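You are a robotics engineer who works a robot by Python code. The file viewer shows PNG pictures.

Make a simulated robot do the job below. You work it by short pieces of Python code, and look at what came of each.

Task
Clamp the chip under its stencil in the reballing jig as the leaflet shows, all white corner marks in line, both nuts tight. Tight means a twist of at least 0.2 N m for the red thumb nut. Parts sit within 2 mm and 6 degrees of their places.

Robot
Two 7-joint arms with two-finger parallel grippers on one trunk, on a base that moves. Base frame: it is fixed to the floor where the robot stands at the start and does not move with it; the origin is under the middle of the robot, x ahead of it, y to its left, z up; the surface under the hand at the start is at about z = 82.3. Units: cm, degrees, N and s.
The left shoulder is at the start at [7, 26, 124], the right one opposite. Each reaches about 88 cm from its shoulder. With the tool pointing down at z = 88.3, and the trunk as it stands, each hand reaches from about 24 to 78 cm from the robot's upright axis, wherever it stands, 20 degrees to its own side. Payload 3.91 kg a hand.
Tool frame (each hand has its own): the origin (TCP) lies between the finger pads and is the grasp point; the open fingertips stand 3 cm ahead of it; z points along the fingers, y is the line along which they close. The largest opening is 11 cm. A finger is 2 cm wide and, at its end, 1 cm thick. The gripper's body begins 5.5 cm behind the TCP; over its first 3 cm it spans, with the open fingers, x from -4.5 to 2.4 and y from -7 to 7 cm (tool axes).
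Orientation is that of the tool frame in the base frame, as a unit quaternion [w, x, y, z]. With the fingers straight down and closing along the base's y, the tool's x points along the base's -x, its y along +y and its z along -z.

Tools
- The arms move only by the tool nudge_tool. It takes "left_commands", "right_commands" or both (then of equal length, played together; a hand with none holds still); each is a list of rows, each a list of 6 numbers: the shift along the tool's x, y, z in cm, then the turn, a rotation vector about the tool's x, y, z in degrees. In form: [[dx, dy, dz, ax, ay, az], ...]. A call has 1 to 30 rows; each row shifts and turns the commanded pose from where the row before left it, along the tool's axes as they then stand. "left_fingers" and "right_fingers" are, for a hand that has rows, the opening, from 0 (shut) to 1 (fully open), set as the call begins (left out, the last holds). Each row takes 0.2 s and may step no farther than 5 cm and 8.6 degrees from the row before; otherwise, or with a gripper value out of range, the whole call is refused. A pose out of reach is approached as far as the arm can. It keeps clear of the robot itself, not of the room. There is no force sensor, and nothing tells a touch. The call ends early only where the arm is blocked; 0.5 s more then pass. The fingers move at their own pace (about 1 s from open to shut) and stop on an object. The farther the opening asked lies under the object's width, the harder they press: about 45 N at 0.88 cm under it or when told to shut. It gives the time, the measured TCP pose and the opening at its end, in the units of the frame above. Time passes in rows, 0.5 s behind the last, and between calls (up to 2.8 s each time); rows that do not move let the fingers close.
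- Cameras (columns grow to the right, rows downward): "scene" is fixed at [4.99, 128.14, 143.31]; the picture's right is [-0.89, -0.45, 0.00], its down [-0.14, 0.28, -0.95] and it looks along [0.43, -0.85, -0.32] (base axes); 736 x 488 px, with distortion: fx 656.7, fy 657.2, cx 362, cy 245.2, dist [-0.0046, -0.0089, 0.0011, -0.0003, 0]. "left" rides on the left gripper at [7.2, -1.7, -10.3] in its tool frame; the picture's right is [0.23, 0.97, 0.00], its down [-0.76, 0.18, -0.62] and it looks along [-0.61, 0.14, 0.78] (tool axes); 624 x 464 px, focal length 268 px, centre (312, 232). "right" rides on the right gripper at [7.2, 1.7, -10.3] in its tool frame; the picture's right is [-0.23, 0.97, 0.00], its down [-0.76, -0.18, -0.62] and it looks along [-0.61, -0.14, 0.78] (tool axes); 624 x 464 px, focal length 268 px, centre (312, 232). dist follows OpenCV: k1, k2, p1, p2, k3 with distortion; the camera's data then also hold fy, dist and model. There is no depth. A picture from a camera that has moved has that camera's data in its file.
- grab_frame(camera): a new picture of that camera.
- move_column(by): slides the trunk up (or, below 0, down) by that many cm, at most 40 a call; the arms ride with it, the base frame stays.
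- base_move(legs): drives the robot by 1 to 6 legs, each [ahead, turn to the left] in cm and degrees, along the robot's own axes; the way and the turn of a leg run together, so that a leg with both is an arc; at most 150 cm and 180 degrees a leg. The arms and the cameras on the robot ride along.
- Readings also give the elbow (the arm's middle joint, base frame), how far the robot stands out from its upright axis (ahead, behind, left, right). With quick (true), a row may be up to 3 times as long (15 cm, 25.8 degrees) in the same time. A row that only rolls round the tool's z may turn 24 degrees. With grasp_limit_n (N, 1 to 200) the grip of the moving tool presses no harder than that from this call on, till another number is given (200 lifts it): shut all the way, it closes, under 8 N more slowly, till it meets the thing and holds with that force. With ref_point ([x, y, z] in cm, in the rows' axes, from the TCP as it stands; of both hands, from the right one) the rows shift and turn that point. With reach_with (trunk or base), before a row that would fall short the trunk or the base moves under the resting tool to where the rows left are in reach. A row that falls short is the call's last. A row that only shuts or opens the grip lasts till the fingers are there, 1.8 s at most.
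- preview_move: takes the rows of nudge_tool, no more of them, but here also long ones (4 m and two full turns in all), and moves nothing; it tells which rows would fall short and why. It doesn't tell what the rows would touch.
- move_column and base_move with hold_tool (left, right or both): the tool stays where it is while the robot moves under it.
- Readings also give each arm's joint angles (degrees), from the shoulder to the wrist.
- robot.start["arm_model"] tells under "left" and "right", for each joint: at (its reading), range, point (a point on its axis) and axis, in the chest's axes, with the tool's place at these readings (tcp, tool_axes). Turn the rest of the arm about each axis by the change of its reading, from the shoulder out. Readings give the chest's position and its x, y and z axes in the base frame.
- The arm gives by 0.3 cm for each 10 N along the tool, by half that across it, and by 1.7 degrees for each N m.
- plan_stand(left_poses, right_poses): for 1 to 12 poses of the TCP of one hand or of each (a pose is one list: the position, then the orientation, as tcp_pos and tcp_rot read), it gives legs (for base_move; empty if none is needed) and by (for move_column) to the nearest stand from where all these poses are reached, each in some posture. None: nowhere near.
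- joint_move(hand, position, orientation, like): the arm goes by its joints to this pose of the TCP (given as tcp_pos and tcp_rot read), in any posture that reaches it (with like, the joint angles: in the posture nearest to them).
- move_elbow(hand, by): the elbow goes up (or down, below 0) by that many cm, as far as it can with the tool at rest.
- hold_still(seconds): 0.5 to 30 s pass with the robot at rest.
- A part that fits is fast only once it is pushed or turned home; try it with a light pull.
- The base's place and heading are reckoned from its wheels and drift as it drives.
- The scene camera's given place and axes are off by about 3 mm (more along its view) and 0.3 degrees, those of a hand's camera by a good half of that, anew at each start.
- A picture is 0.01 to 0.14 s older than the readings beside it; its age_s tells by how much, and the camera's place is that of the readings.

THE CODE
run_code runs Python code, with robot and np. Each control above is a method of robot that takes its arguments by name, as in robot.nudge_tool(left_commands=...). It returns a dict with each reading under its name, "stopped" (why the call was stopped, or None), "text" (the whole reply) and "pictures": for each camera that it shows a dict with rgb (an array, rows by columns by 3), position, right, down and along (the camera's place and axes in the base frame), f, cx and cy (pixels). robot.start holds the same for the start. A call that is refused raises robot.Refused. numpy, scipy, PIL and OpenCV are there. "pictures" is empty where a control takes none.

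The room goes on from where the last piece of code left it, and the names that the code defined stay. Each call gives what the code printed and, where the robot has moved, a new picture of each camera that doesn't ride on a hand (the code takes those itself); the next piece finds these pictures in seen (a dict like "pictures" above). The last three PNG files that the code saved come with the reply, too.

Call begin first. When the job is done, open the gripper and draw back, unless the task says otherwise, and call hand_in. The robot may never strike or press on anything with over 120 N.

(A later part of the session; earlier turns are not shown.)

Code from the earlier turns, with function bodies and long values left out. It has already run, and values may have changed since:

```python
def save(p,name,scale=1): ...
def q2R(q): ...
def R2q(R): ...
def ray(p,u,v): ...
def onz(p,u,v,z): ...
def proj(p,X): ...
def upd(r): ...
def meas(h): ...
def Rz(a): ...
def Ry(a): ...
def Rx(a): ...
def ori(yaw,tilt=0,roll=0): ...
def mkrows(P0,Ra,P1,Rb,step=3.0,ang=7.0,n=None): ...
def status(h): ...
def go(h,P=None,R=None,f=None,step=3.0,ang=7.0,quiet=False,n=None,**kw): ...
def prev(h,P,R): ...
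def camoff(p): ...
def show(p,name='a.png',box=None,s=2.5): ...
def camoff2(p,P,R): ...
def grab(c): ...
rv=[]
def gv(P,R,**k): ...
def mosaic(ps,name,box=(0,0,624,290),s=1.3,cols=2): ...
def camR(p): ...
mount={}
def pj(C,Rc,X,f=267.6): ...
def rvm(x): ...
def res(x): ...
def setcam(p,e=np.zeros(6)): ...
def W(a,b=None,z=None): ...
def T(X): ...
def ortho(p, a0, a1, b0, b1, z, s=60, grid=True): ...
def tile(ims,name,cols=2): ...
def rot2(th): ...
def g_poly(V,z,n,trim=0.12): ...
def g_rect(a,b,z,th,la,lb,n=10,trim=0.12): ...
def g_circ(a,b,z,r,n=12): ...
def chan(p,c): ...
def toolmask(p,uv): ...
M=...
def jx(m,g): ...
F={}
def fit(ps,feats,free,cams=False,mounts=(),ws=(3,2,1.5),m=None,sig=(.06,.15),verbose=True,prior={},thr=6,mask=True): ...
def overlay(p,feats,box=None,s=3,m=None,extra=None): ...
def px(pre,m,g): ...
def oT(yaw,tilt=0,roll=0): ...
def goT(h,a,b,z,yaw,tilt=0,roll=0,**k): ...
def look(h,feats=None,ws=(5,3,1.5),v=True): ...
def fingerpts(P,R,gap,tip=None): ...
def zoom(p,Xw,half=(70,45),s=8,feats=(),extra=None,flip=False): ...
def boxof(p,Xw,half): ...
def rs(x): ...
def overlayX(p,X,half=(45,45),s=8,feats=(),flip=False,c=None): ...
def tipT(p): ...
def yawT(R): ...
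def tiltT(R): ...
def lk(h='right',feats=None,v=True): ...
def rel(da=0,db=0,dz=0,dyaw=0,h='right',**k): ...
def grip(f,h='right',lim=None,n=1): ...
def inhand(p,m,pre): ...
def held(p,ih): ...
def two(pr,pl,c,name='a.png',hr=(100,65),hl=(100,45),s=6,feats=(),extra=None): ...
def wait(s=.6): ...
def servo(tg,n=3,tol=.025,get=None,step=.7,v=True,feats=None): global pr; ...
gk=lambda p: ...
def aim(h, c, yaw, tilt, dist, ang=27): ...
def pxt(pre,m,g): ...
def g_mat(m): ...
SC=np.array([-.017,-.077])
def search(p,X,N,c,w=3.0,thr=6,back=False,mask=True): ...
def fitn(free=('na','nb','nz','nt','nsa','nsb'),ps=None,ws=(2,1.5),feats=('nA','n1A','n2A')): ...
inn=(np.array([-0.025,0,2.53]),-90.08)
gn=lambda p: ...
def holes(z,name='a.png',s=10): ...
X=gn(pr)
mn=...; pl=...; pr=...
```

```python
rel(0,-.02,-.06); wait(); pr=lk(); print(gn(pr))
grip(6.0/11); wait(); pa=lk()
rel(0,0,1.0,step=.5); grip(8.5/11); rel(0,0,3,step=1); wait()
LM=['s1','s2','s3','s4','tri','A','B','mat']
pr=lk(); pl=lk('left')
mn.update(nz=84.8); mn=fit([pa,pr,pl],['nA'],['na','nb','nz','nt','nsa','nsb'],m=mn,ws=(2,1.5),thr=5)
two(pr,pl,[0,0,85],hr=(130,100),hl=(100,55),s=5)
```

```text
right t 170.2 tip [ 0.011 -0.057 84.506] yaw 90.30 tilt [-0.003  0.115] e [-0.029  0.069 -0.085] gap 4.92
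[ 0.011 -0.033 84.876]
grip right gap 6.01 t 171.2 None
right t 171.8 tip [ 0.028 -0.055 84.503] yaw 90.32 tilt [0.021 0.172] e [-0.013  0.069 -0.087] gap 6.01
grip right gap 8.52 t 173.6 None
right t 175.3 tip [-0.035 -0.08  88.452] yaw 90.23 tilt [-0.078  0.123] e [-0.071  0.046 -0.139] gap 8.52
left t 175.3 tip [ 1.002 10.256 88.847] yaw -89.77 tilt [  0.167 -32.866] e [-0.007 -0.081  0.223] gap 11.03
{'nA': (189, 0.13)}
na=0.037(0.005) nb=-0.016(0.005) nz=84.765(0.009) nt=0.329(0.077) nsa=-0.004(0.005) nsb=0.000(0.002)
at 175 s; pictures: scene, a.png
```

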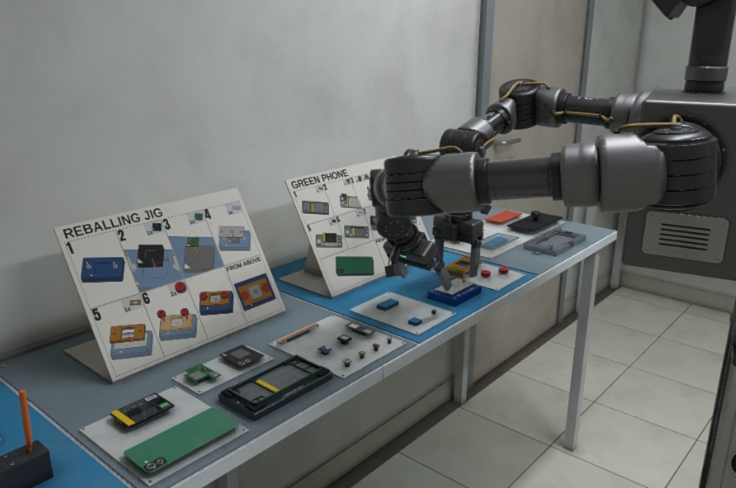

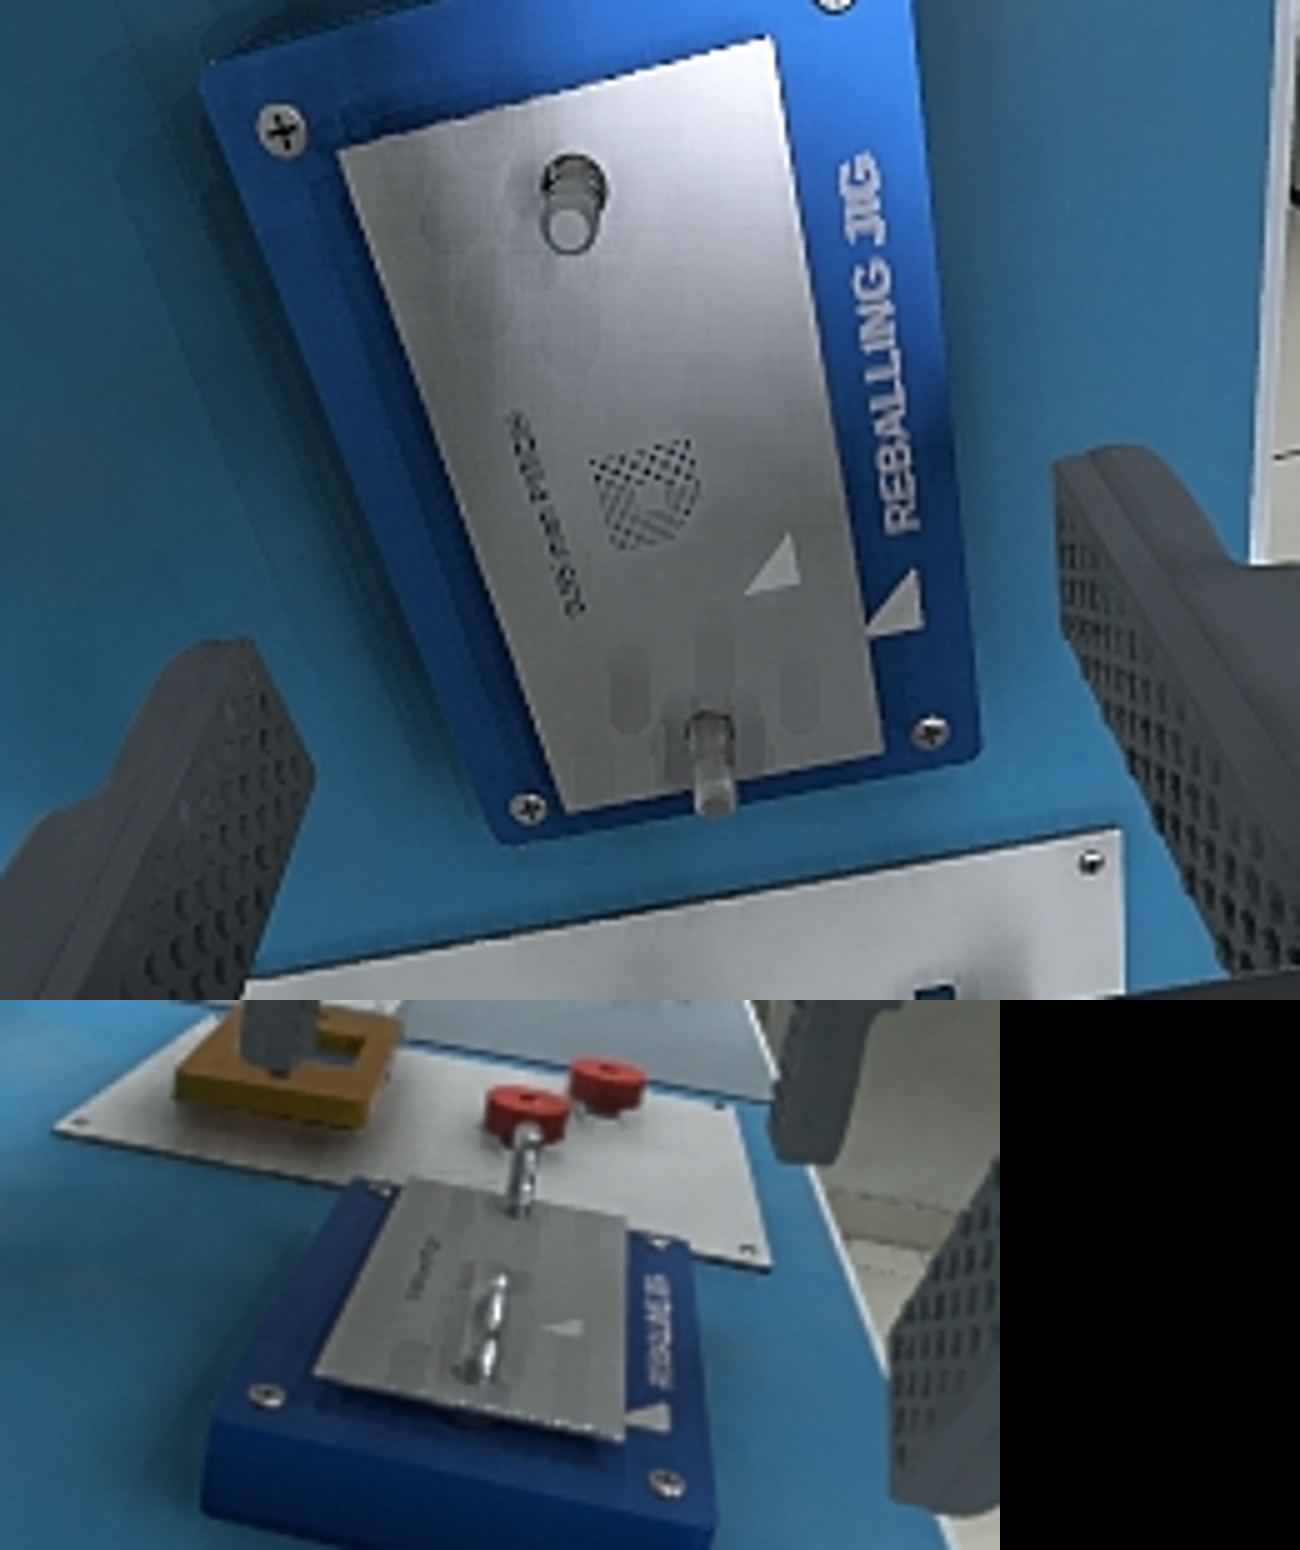

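```python
rel(0,0,-3,step=1,f=6/11); wait(); pr=lk()
servo([.02,-.02,84.46],2,tol=.05,step=.5)
grip(0,lim=8); wait(); pr=lk(); pl=lk('left')
mn=fit([pr,pl],['nA'],['na','nb','nz','nt','nsa','nsb'],m=mn,ws=(2,1.5),thr=5)
inn=inhand(pr,mn,'n'); print(inn)
rel(0,0,.15); 
for i in range(5):
    wait(); pr=lk(); X=gn(pr); print(X); d=np.array([-.035,-.09])-X[:2]
    if np.abs(d).max()<.03: break
    rel(d[0]*.7,d[1]*.7,(84.86-X[2])*.6)
```

```text
right t 177.1 tip [-0.113 -0.048 85.512] yaw 90.26 tilt [-0.038  0.252] e [-0.151  0.072 -0.079] gap 6.1
right t 179.0 tip [ 0.042  0.016 84.492] yaw 90.26 tilt [0.1   0.043] e [-0.136  0.118 -0.047] gap 6.41
grip right gap 4.94 t 180.7 None
right t 181.3 tip [ 0.039  0.008 84.461] yaw 90.36 tilt [-0.068  0.031] e [-0.131  0.111 -0.079] gap 4.94
left t 181.3 tip [ 0.992 10.255 88.85 ] yaw -89.78 tilt [  0.171 -32.874] e [-0.017 -0.081  0.225] gap 11.03
{'nA': (114, 0.17)}
na=0.048(0.007) nb=-0.025(0.006) nz=84.756(0.009) nt=0.108(0.104) nsa=-0.005(0.006) nsb=-0.004(0.002)
(array([ 0.033, -0.009,  2.604]), np.float64(-90.25240155391522))
right t 182.3 tip [ 0.04   0.007 84.532] yaw 90.37 tilt [-0.061  0.081] e [-0.129  0.107 -0.157] gap 4.94
[ 0.05  -0.026 84.828]
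right t 183.4 tip [-0.006 -0.049 84.602] yaw 90.35 tilt [-0.034  0.041] e [-0.118  0.098 -0.106] gap 4.94
[ 0.003 -0.082 84.898]
right t 184.3 tip [-0.019 -0.044 84.599] yaw 90.37 tilt [0.004 0.032] e [-0.107  0.109 -0.086] gap 4.94
[-0.011 -0.077 84.895]
at 184 s; pictures: scene
```

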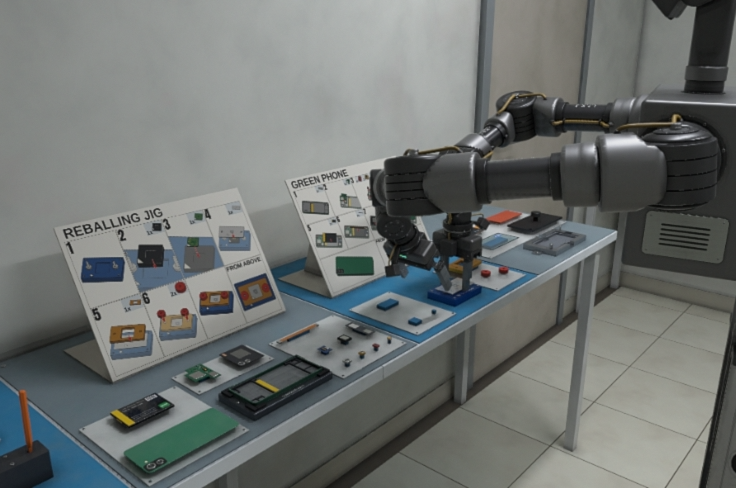

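```python
rel(-.02,-.02,-.10); wait(); pr=lk(); print(gn(pr))
grip(6.0/11); wait(); pa=lk()
rel(0,0,1.0,step=.5); grip(7.5/11); rel(0,0,3,step=1); wait()
pr=lk(); pl=lk('left')
mn.update(nz=84.77,na=-.02,nb=-.08); mn=fit([pa,pr,pl],['nA'],['na','nb','nz','nt','nsa','nsb'],m=mn,ws=(2,1.5),thr=5)
Mn=dict(mn)
goT('right',M['fa'],M['fb'],91.3,90+M['ft'],quiet=True,f=6.8/11)
goT('left',7.5,-4.5,91.5,-90,35,quiet=True)
rel(0,0,-3.4,step=1.2); wait(); pr=lk(); pl=lk('left')
M.update(fsa=0,fsb=0)
F['f']=(lambda m: pxt('f',m,g_rect(0,0,0,0,m['fla'],m['flb'],12)),'O',1)
F['f1']=(lambda m: pxt('f',m,g_circ(0,m['fs'],0,m['fr'],16)),'-L',0)
F['f2']=(lambda m: pxt('f',m,g_circ(0,-m['fs'],0,m['fr'],16)),'-L',0)
F['fw']=(lambda m: pxt('f',m,g_rect(0,0,0,0,m['fw'],m['fw'],8,.15)),'-L',0)
FF=['f','f1','f2','fw']
fit([pr,pl,rv[0],rv[1]],FF,['fa','fb','fz','ft','fla','flb','fr','fw'],ws=(2,1.5))
two(pr,pl,[M['fa'],M['fb'],84.3],hr=(130,100),hl=(100,55),s=5,feats=FF,extra=W(px('f',M,g_rect(0,0,-.8,0,5.6,10,6,0))[0]))
```

```text
right t 185.4 tip [ 0.004 -0.047 84.467] yaw 90.35 tilt [-0.028  0.076] e [-0.061  0.124 -0.118] gap 4.94
[ 0.014 -0.08  84.763]
grip right gap 6.03 t 186.1 None
right t 186.7 tip [-0.009 -0.084 84.515] yaw 90.31 tilt [-0.076  0.106] e [-0.072  0.085 -0.07 ] gap 6.03
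grip right gap 7.53 t 188.1 None
right t 189.8 tip [-0.054 -0.097 88.5  ] yaw 90.28 tilt [-0.162  0.067] e [-0.112  0.074 -0.085] gap 7.53
left t 189.8 tip [ 1.007 10.258 88.844] yaw -89.75 tilt [  0.187 -32.862] e [-0.003 -0.079  0.22 ] gap 11.03
{'nA': (189, 0.15)}
na=-0.053(0.005) nb=-0.124(0.005) nz=84.766(0.009) nt=0.143(0.079) nsa=-0.004(0.006) nsb=-0.001(0.002)
right t 194.9 tip [  7.743 -15.913  84.938] yaw 94.19 tilt [-0.166  0.033] e [-0.021 -0.056 -0.062] gap 6.86
left t 194.9 tip [ 7.511 -6.022 89.305] yaw -89.92 tilt [  0.051 -32.801] e [0.008 0.139 0.183] gap 11.03
{'f': (130, 0.13), 'f1': (64, 0.08), 'f2': (64, 0.12), 'fw': (128, 0.12)}
fa=7.779(0.003) fb=-15.857(0.004) fz=84.345(0.006) ft=4.064(0.062) fla=5.595(0.010) flb=10.011(0.016) fr=0.334(0.004) fw=3.776(0.008)
at 195 s; pictures: scene, a.png
```

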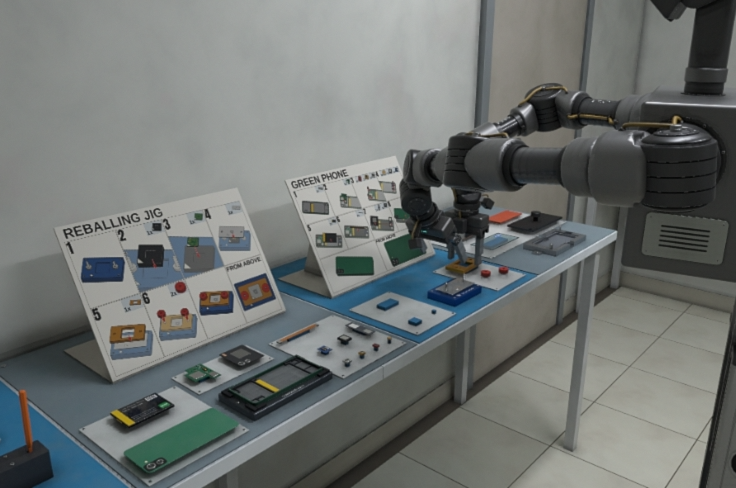

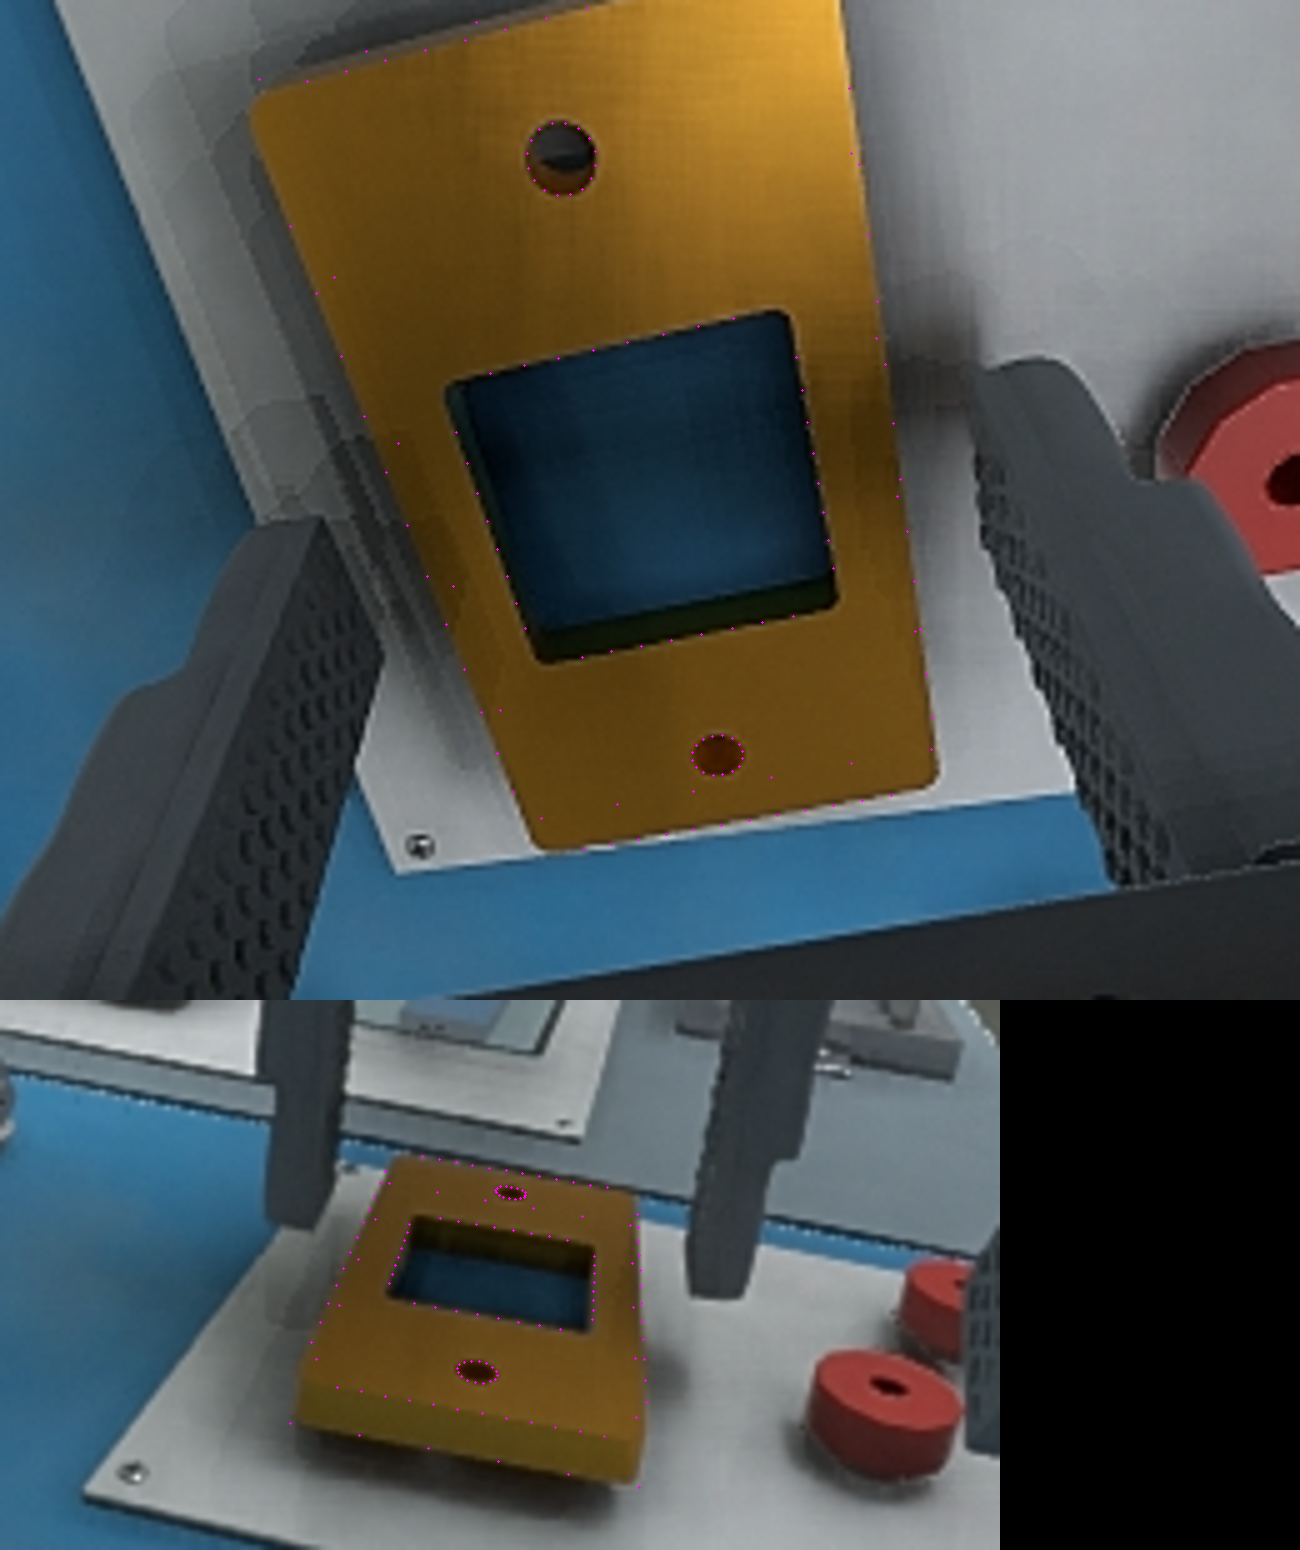

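```python
servo([M['fa'],M['fb'],83.87],2,tol=.05,step=.5)
grip(0,lim=15); wait(); pr=lk()
rel(0,0,1.5,step=.5); wait(); pr=lk(); pl=lk('left')
inf=(np.array([0,0,2.42]),-90.1)
def fitf(free=('fa','fb','fz','ft','fsa','fsb'),ws=(3,2,1.5),feats=FF):
    X,t=held(pr,inf); m=dict(M); m.update(fa=X[0],fb=X[1],fz=X[2],ft=t); print('pred',X,t)
    return fit([pr,pl],list(feats),list(free),m=m,ws=ws,thr=5)
mf=fitf(); inf=inhand(pr,mf,'f'); print(inf)
two(pr,pl,tipT(pr),hr=(130,110),hl=(100,55),s=5,extra=W(np.vstack([F[k][0](mf)[0] for k in FF])))
```

```text
right t 196.5 tip [  7.785 -15.805  83.865] yaw 94.20 tilt [-0.13   0.012] e [-0.017 -0.003 -0.067] gap 6.86
right t 197.5 tip [  7.729 -15.89   83.84 ] yaw 94.19 tilt [-0.134 -0.006] e [-0.066 -0.036 -0.097] gap 6.86
grip right gap 5.56 t 198.9 None
right t 199.5 tip [  7.755 -15.883  83.827] yaw 94.21 tilt [-0.181 -0.012] e [-0.037 -0.028 -0.11 ] gap 5.57
right t 201.1 tip [  7.659 -15.931  85.353] yaw 94.20 tilt [-0.158  0.096] e [-0.135 -0.082 -0.084] gap 5.57
left t 201.1 tip [ 7.513 -6.026 89.301] yaw -89.91 tilt [  0.067 -32.817] e [0.01  0.135 0.179] gap 11.03
pred [  7.66  -15.932  85.833] 4.098901262071408
{'f': (62, 0.22), 'f1': (32, 0.12), 'f2': (32, 0.18), 'fw': (51, 0.17)}
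fa=7.655(0.005) fb=-15.908(0.006) fz=85.849(0.007) ft=4.253(0.088) fsa=0.004(0.006) fsb=0.004(0.002)
(array([-0.024,  0.003,  2.404]), np.float64(-89.94546424662984))
at 201 s; pictures: scene, a.png
```

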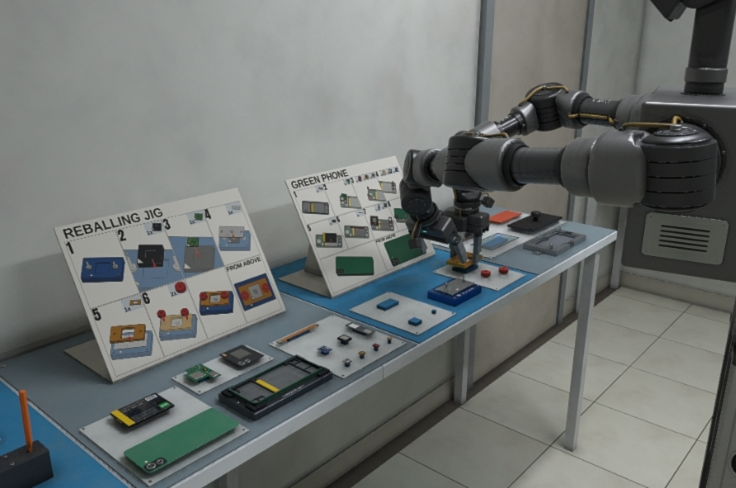

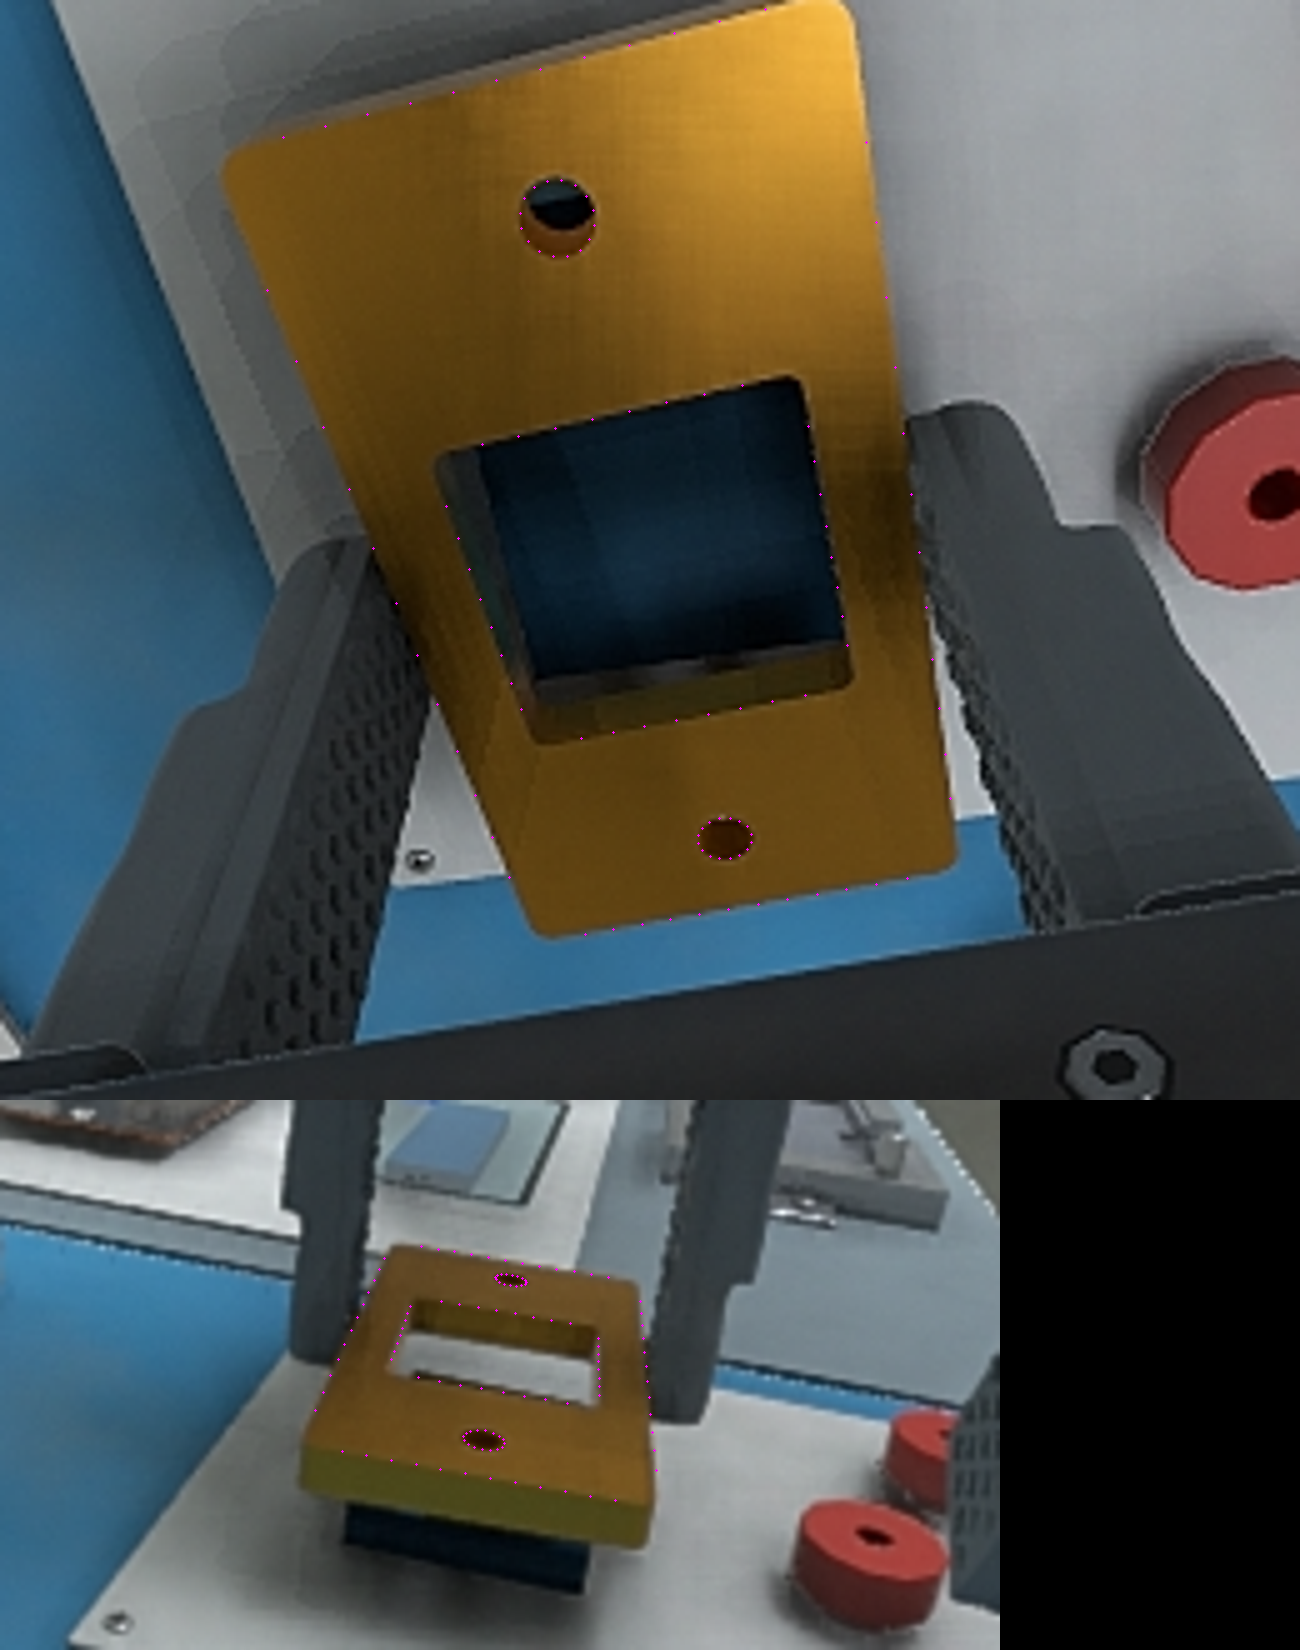

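```python
goT('left',1.0,12,91.5,-90,35,quiet=True)
rel(0,0,3.2,step=1)
goT('right',SC[0]+.08,SC[1]-.08,91.4,90-.1,step=2,quiet=True)
rel(0,0,-.9,step=.45); wait(); pr=lk(); pl=lk('left')
mf=fitf(); print(inhand(pr,mf,'f'))
gf=lambda p: held(p,inf)[0]
for i in range(4):
    X=gf(pr); d=SC-X[:2]
    if np.abs(d).max()<.035 and abs(X[2]-87.8)<.08: break
    rel(d[0]*.8,d[1]*.8,(87.8-X[2])*.8); wait(); pr=lk(); print(gf(pr))
pl=lk('left'); mf=fitf()
two(pr,pl,[0,0,87.3],hr=(130,110),hl=(100,55),s=5)
```

```text
right t 207.7 tip [ 0.002 -0.126 87.494] yaw 90.01 tilt [-0.153  0.104] e [-0.054  0.026 -0.106] gap 5.57
left t 207.7 tip [ 0.882 10.345 89.369] yaw -89.78 tilt [  0.143 -32.857] e [-0.125  0.008  0.245] gap 11.03
pred [-0.    -0.102 87.99 ] 0.06232637604890101
{'f': (58, 0.15), 'f1': (32, 0.15), 'f2': (30, 0.13), 'fw': (36, 0.17)}
fa=-0.002(0.005) fb=-0.117(0.007) fz=88.024(0.007) ft=0.038(0.085) fsa=0.004(0.007) fsb=-0.002(0.002)
(array([-0.01 ,  0.005,  2.37 ]), np.float64(-89.96963318097829))
right t 208.8 tip [-0.032 -0.055 87.341] yaw 90.03 tilt [-0.191  0.11 ] e [-0.072  0.076 -0.107] gap 5.57
[-0.034 -0.032 87.837]
right t 209.8 tip [-0.08  -0.11  87.294] yaw 89.98 tilt [-0.207  0.063] e [-0.132  0.06  -0.125] gap 5.57
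[-0.081 -0.087 87.79 ]
right t 210.9 tip [ 0.079 -0.129 87.231] yaw 90.05 tilt [-0.176  0.093] e [-0.026  0.032 -0.196] gap 5.57
[ 0.078 -0.105 87.727]
right t 211.9 tip [-0.03  -0.115 87.294] yaw 90.02 tilt [-0.202  0.085] e [-0.058  0.024 -0.191] gap 5.57
[-0.031 -0.091 87.789]
left t 211.9 tip [ 0.88  10.338 89.37 ] yaw -89.78 tilt [  0.147 -32.853] e [-0.127  0.001  0.246] gap 11.03
pred [-0.031 -0.091 87.789] 0.07036361043218164
{'f': (59, 0.22), 'f1': (32, 0.12), 'f2': (29, 0.16), 'fw': (36, 0.18)}
fa=-0.032(0.005) fb=-0.101(0.007) fz=87.815(0.007) ft=0.066(0.085) fsa=0.002(0.007) fsb=-0.001(0.002)
at 212 s; pictures: scene, a.png
```

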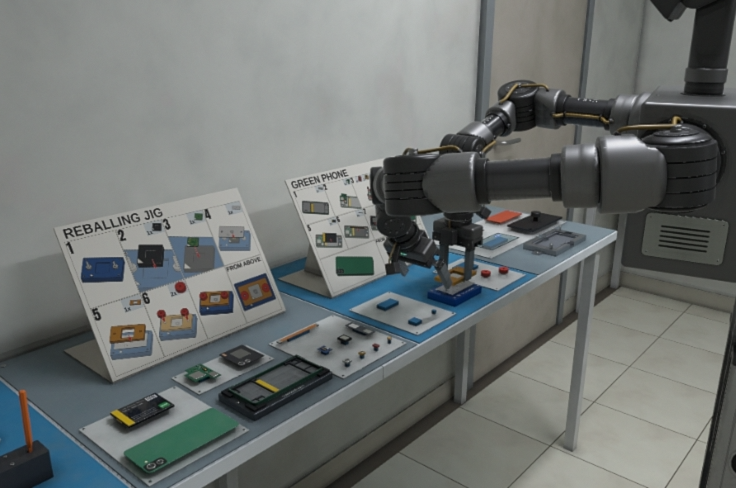

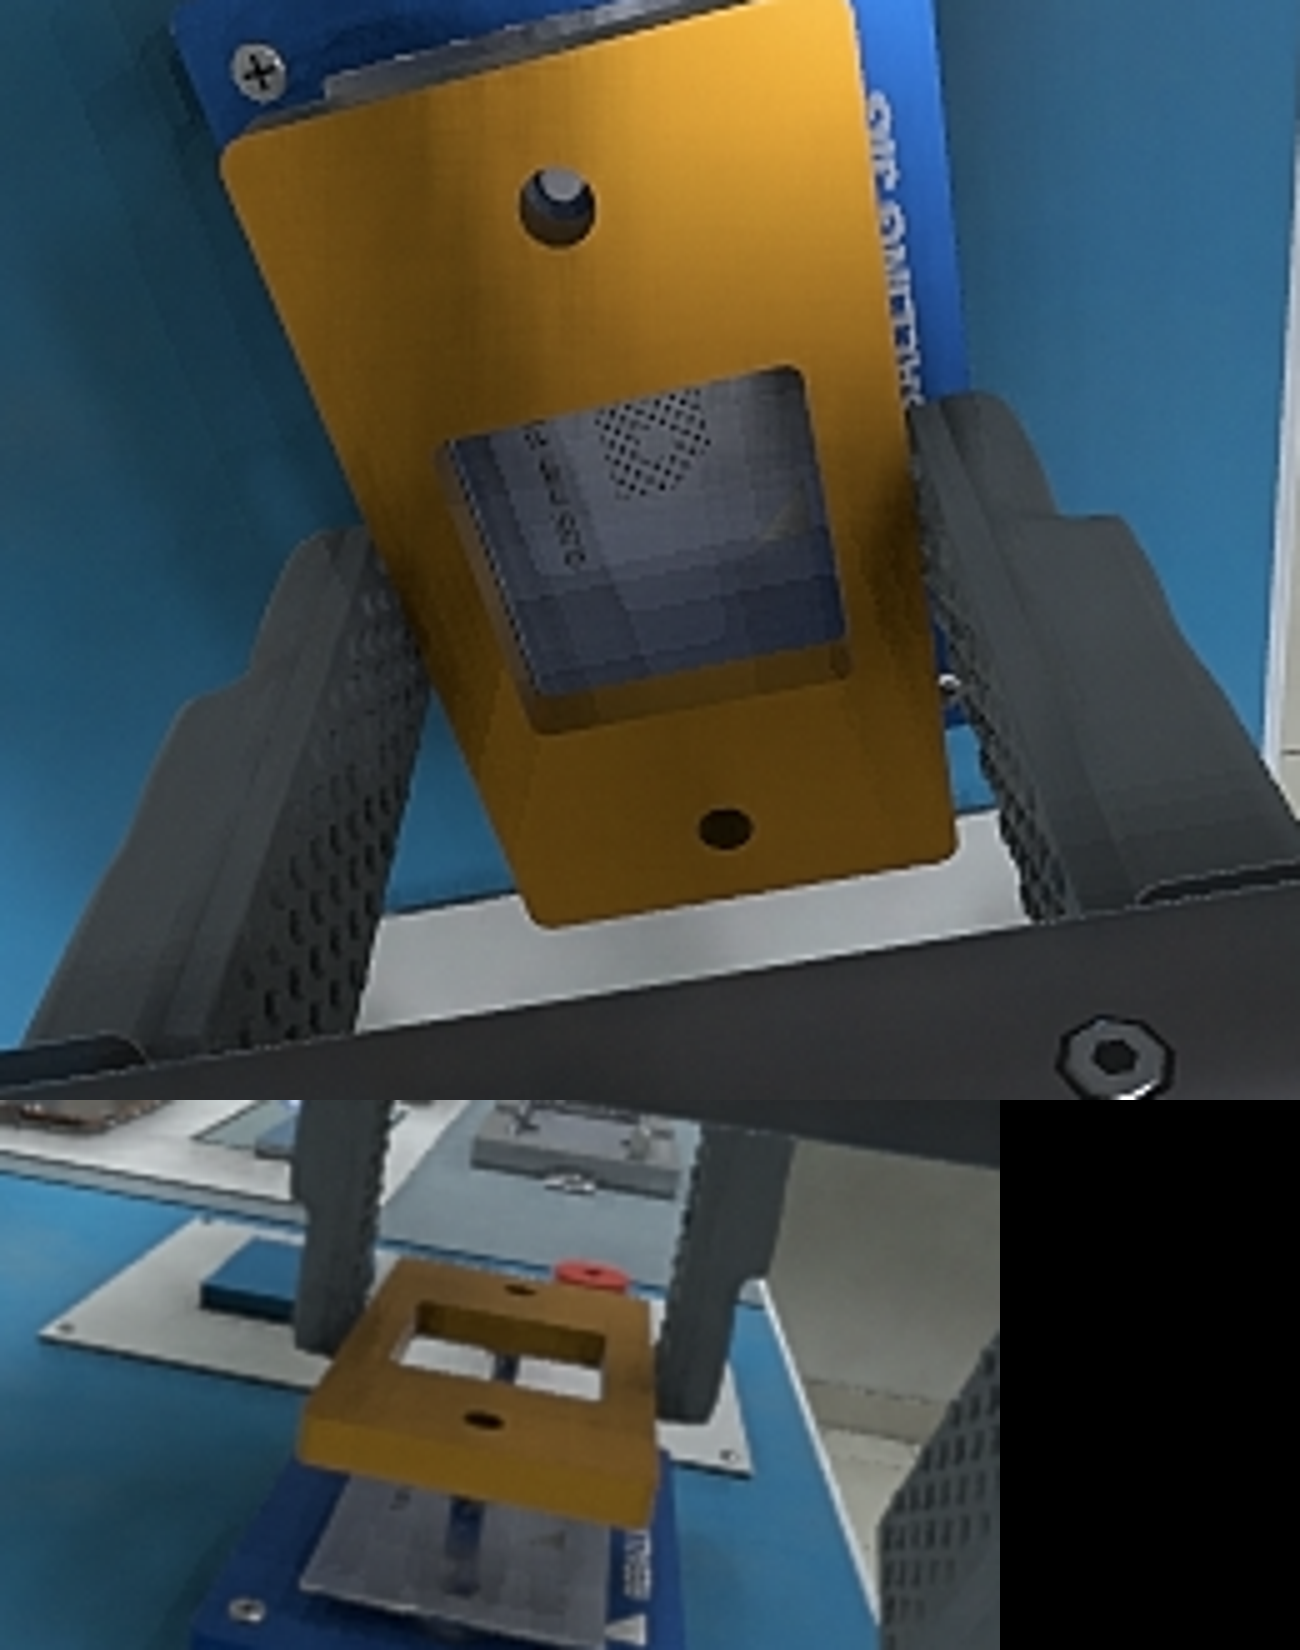

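```python
inf=(np.array([-.017,.003,2.385]),-89.96)
def stage(z,step=.15):
    global pr,pl,mf
    X=gf(pr); rel((SC[0]-X[0])*.6,(SC[1]-X[1])*.6,z-X[2],step=step); wait(); pr=lk(); pl=lk('left',v=False); mf=fitf(feats=('f','fw'))
    X=gf(pr); return abs(mf['fz']-X[2])<.08 and abs(mf['fsb'])<.02 and abs(X[2]-z)<.15
ok=stage(87.25)
if ok: ok=stage(86.4,.2)
if ok: ok=stage(85.72,.2)
print(ok)
two(pr,pl,[0,0,85.7],hr=(130,110),hl=(100,55),s=5)
```

```text
right t 213.6 tip [-0.08  -0.109 86.775] yaw 90.04 tilt [-0.181  0.085] e [-0.118  0.016 -0.151] gap 5.57
pred [-0.081 -0.093 87.29 ] 0.07554679098403483
{'f': (62, 0.17), 'fw': (33, 0.18)}
fa=-0.082(0.006) fb=-0.100(0.014) fz=87.292(0.011) ft=-0.031(0.129) fsa=0.003(0.007) fsb=-0.002(0.003)
right t 215.5 tip [-0.009 -0.087 85.881] yaw 90.02 tilt [-0.164  0.055] e [-0.086  0.03  -0.155] gap 5.57
pred [-0.011 -0.07  86.396] 0.058620714270475105
{'f': (59, 0.16), 'fw': (42, 0.17)}
fa=-0.015(0.006) fb=-0.078(0.013) fz=86.402(0.010) ft=-0.015(0.136) fsa=0.006(0.007) fsb=0.001(0.003)
right t 217.3 tip [ 0.005 -0.139 85.191] yaw 89.99 tilt [-0.126  0.006] e [-0.071 -0.016 -0.168] gap 5.57
pred [ 0.003 -0.122 85.706] 0.03477871729990056
{'f': (61, 0.13), 'fw': (43, 0.19)}
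fa=0.002(0.006) fb=-0.129(0.014) fz=85.717(0.010) ft=-0.065(0.133) fsa=0.009(0.007) fsb=-0.001(0.003)
True
at 217 s; pictures: scene, a.png
```

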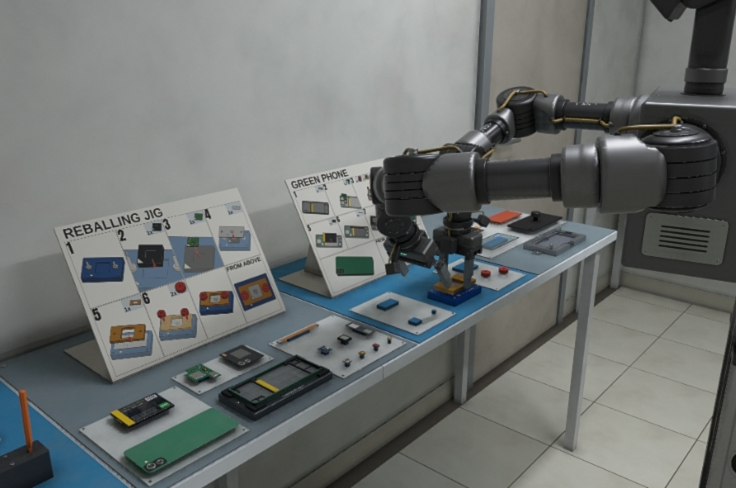

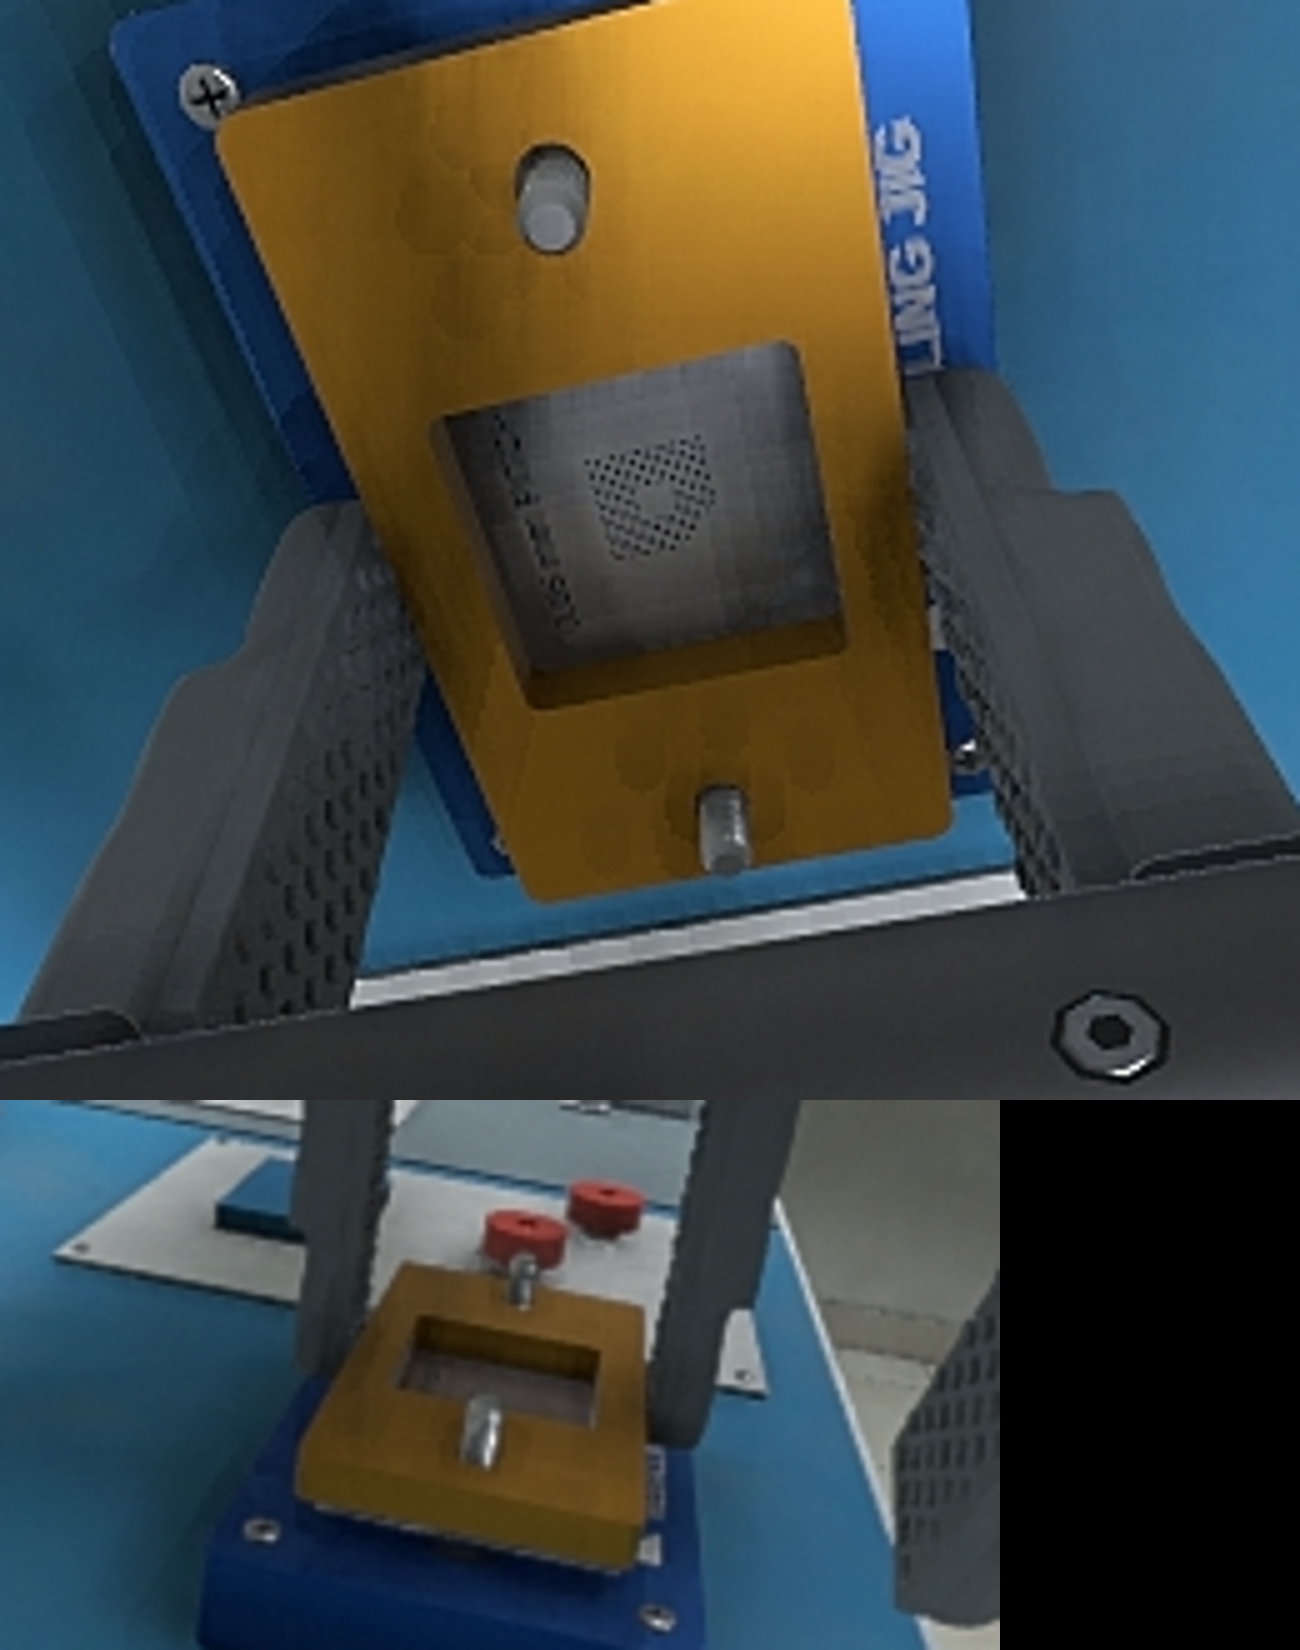

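```python
rel(-.01,.02,-.11); wait(); pr=lk(); print(gf(pr))
grip(6.6/11); wait(); pa=lk()
rel(0,0,1.0,step=.5); rel(0,0,2.5,step=1,f=1); wait(); pr=lk(); pl=lk('left')
mf.update(fz=85.58); mf=fit([pa,pr,pl],['f','fw'],['fa','fb','fz','ft','fsa','fsb'],m=mf,ws=(2,1.5),thr=5); Mf=dict(mf)
two(pr,pl,[0,0,85.7],hr=(130,100),hl=(100,55),s=5)
# side view of the nuts with the right hand
goT('right',-2,-8,93,90,quiet=True)
P,R=aim('right',[M['ua'],M['ub'],83.4],60,50,17,25); print(T(P),T(P+R@[0,0,3]),T(P+R@mount['right'][0])); prev('right',P,R)
```

```text
right t 218.6 tip [ 0.029 -0.107 85.087] yaw 90.01 tilt [-0.055  0.024] e [-0.04  -0.004 -0.163] gap 5.57
[ 0.026 -0.09  85.602]
grip right gap 6.58 t 219.4 None
right t 220.0 tip [ 0.054 -0.102 85.063] yaw 90.02 tilt [-0.133  0.036] e [-0.011 -0.    -0.187] gap 6.58
right t 222.3 tip [ 0.008 -0.045 88.565] yaw 90.02 tilt [-0.221  0.003] e [-0.053  0.059 -0.184] gap 10.97
left t 222.3 tip [ 0.881 10.334 89.378] yaw -89.79 tilt [  0.116 -32.84 ] e [-0.125 -0.003  0.254] gap 11.03
{'f': (106, 0.19), 'fw': (72, 0.17)}
fa=0.044(0.005) fb=-0.103(0.013) fz=85.593(0.010) ft=-0.036(0.108) fsa=0.011(0.006) fsb=0.002(0.003)
[ -1.568 -18.396  86.675] [ -0.419 -16.405  84.746] [ -9.185 -28.185  87.778]
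every row is in reach
at 223 s; pictures: scene, a.png
```

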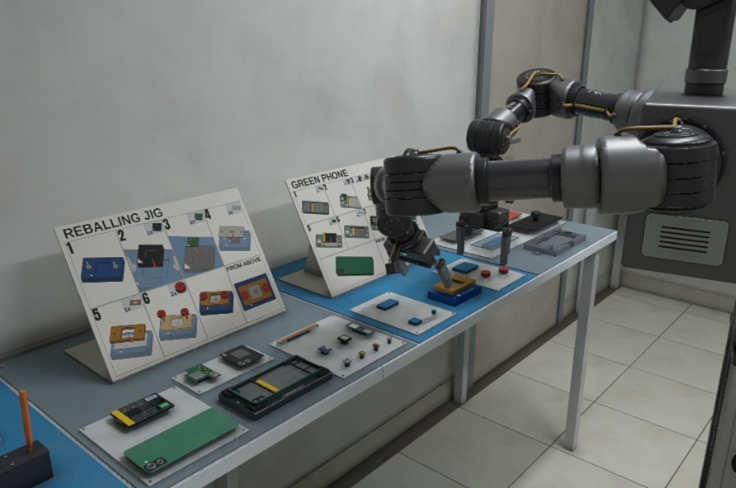

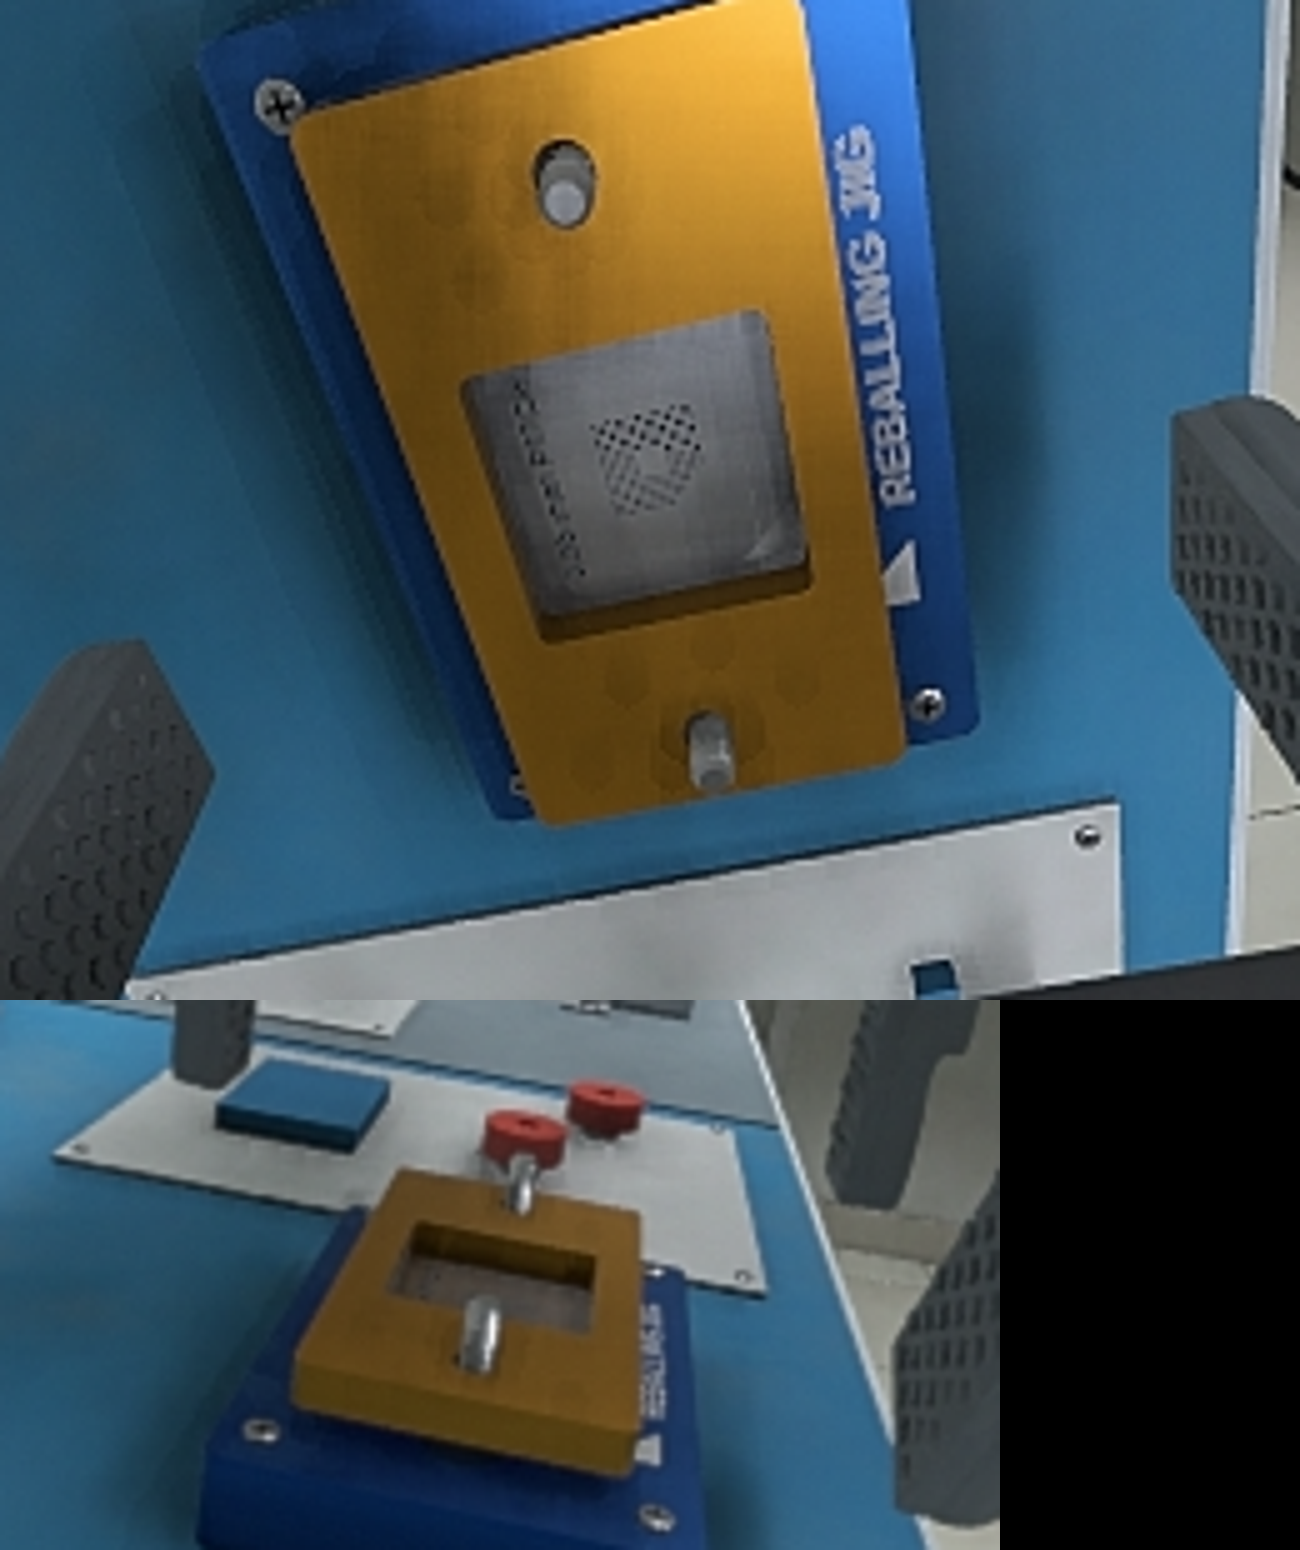

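```python
P,R=aim('right',[-.5,-17,83.4],50,55,19,21); print(T(P),T(P+R@[0,0,3]),T(P+R@mount['right'][0]))
r=prev('right',P+[0,0,2],R)
if 'every row' in r['text']:
    go('right',P+[0,0,2],R,quiet=True); go('right',P,R); wait(); ps=lk()
    go('right',P+[0,0,4],R,quiet=True)
    goT('right',-.5,-12.5,91,90,quiet=True); wait(); pr=lk()
    fit([ps,pr,rv[0],rv[1]],['u','v'],['ua','ub','uz','va','vb','vz','ur'],ws=(2,1.5))
    X=np.vstack([px(k,M,g_circ(0,0,dz,1.27,12))[0] for k in 'uv' for dz in(0,-1.0,-1.55)])
    zoom(ps,W(-.5,-17,83.4),(90,45),9,flip=True,extra=W(X)).save('a.png')
    ortho(pr,-4,2.5,-22,-13,84.15,120).save('b.png')
```

```text
[ -4.369 -21.621  87.95 ] [ -2.789 -19.738  86.229] [-13.601 -29.977  87.978]
every row is in reach
right t 226.6 pos [ 41.77 -32.2   87.77] err [-0.229  0.025 -0.18 ] rot err(base) [-0.007  0.143  0.312] gap 10.97 j [56.7, 77.5, -110.9, 126.5, 14.3, -19.1, 60.3] stopped None
right t 227.2 tip [ -2.828 -19.765  86.116] yaw 50.34 tilt [29.967 36.239] e [ 0.024  0.022 -0.177] gap 10.97
right t 231.1 tip [ -0.556 -12.431  87.92 ] yaw 90.14 tilt [0.033 0.121] e [-0.058  0.063 -0.18 ] gap 10.97
{'u': (80, 0.12), 'v': (83, 0.21)}
ua=0.463(0.007) ub=-14.885(0.009) uz=84.111(0.011) va=-1.827(0.006) vb=-19.934(0.006) vz=84.100(0.008) ur=1.275(0.004)
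at 231 s; pictures: scene, a.png, b.png
```

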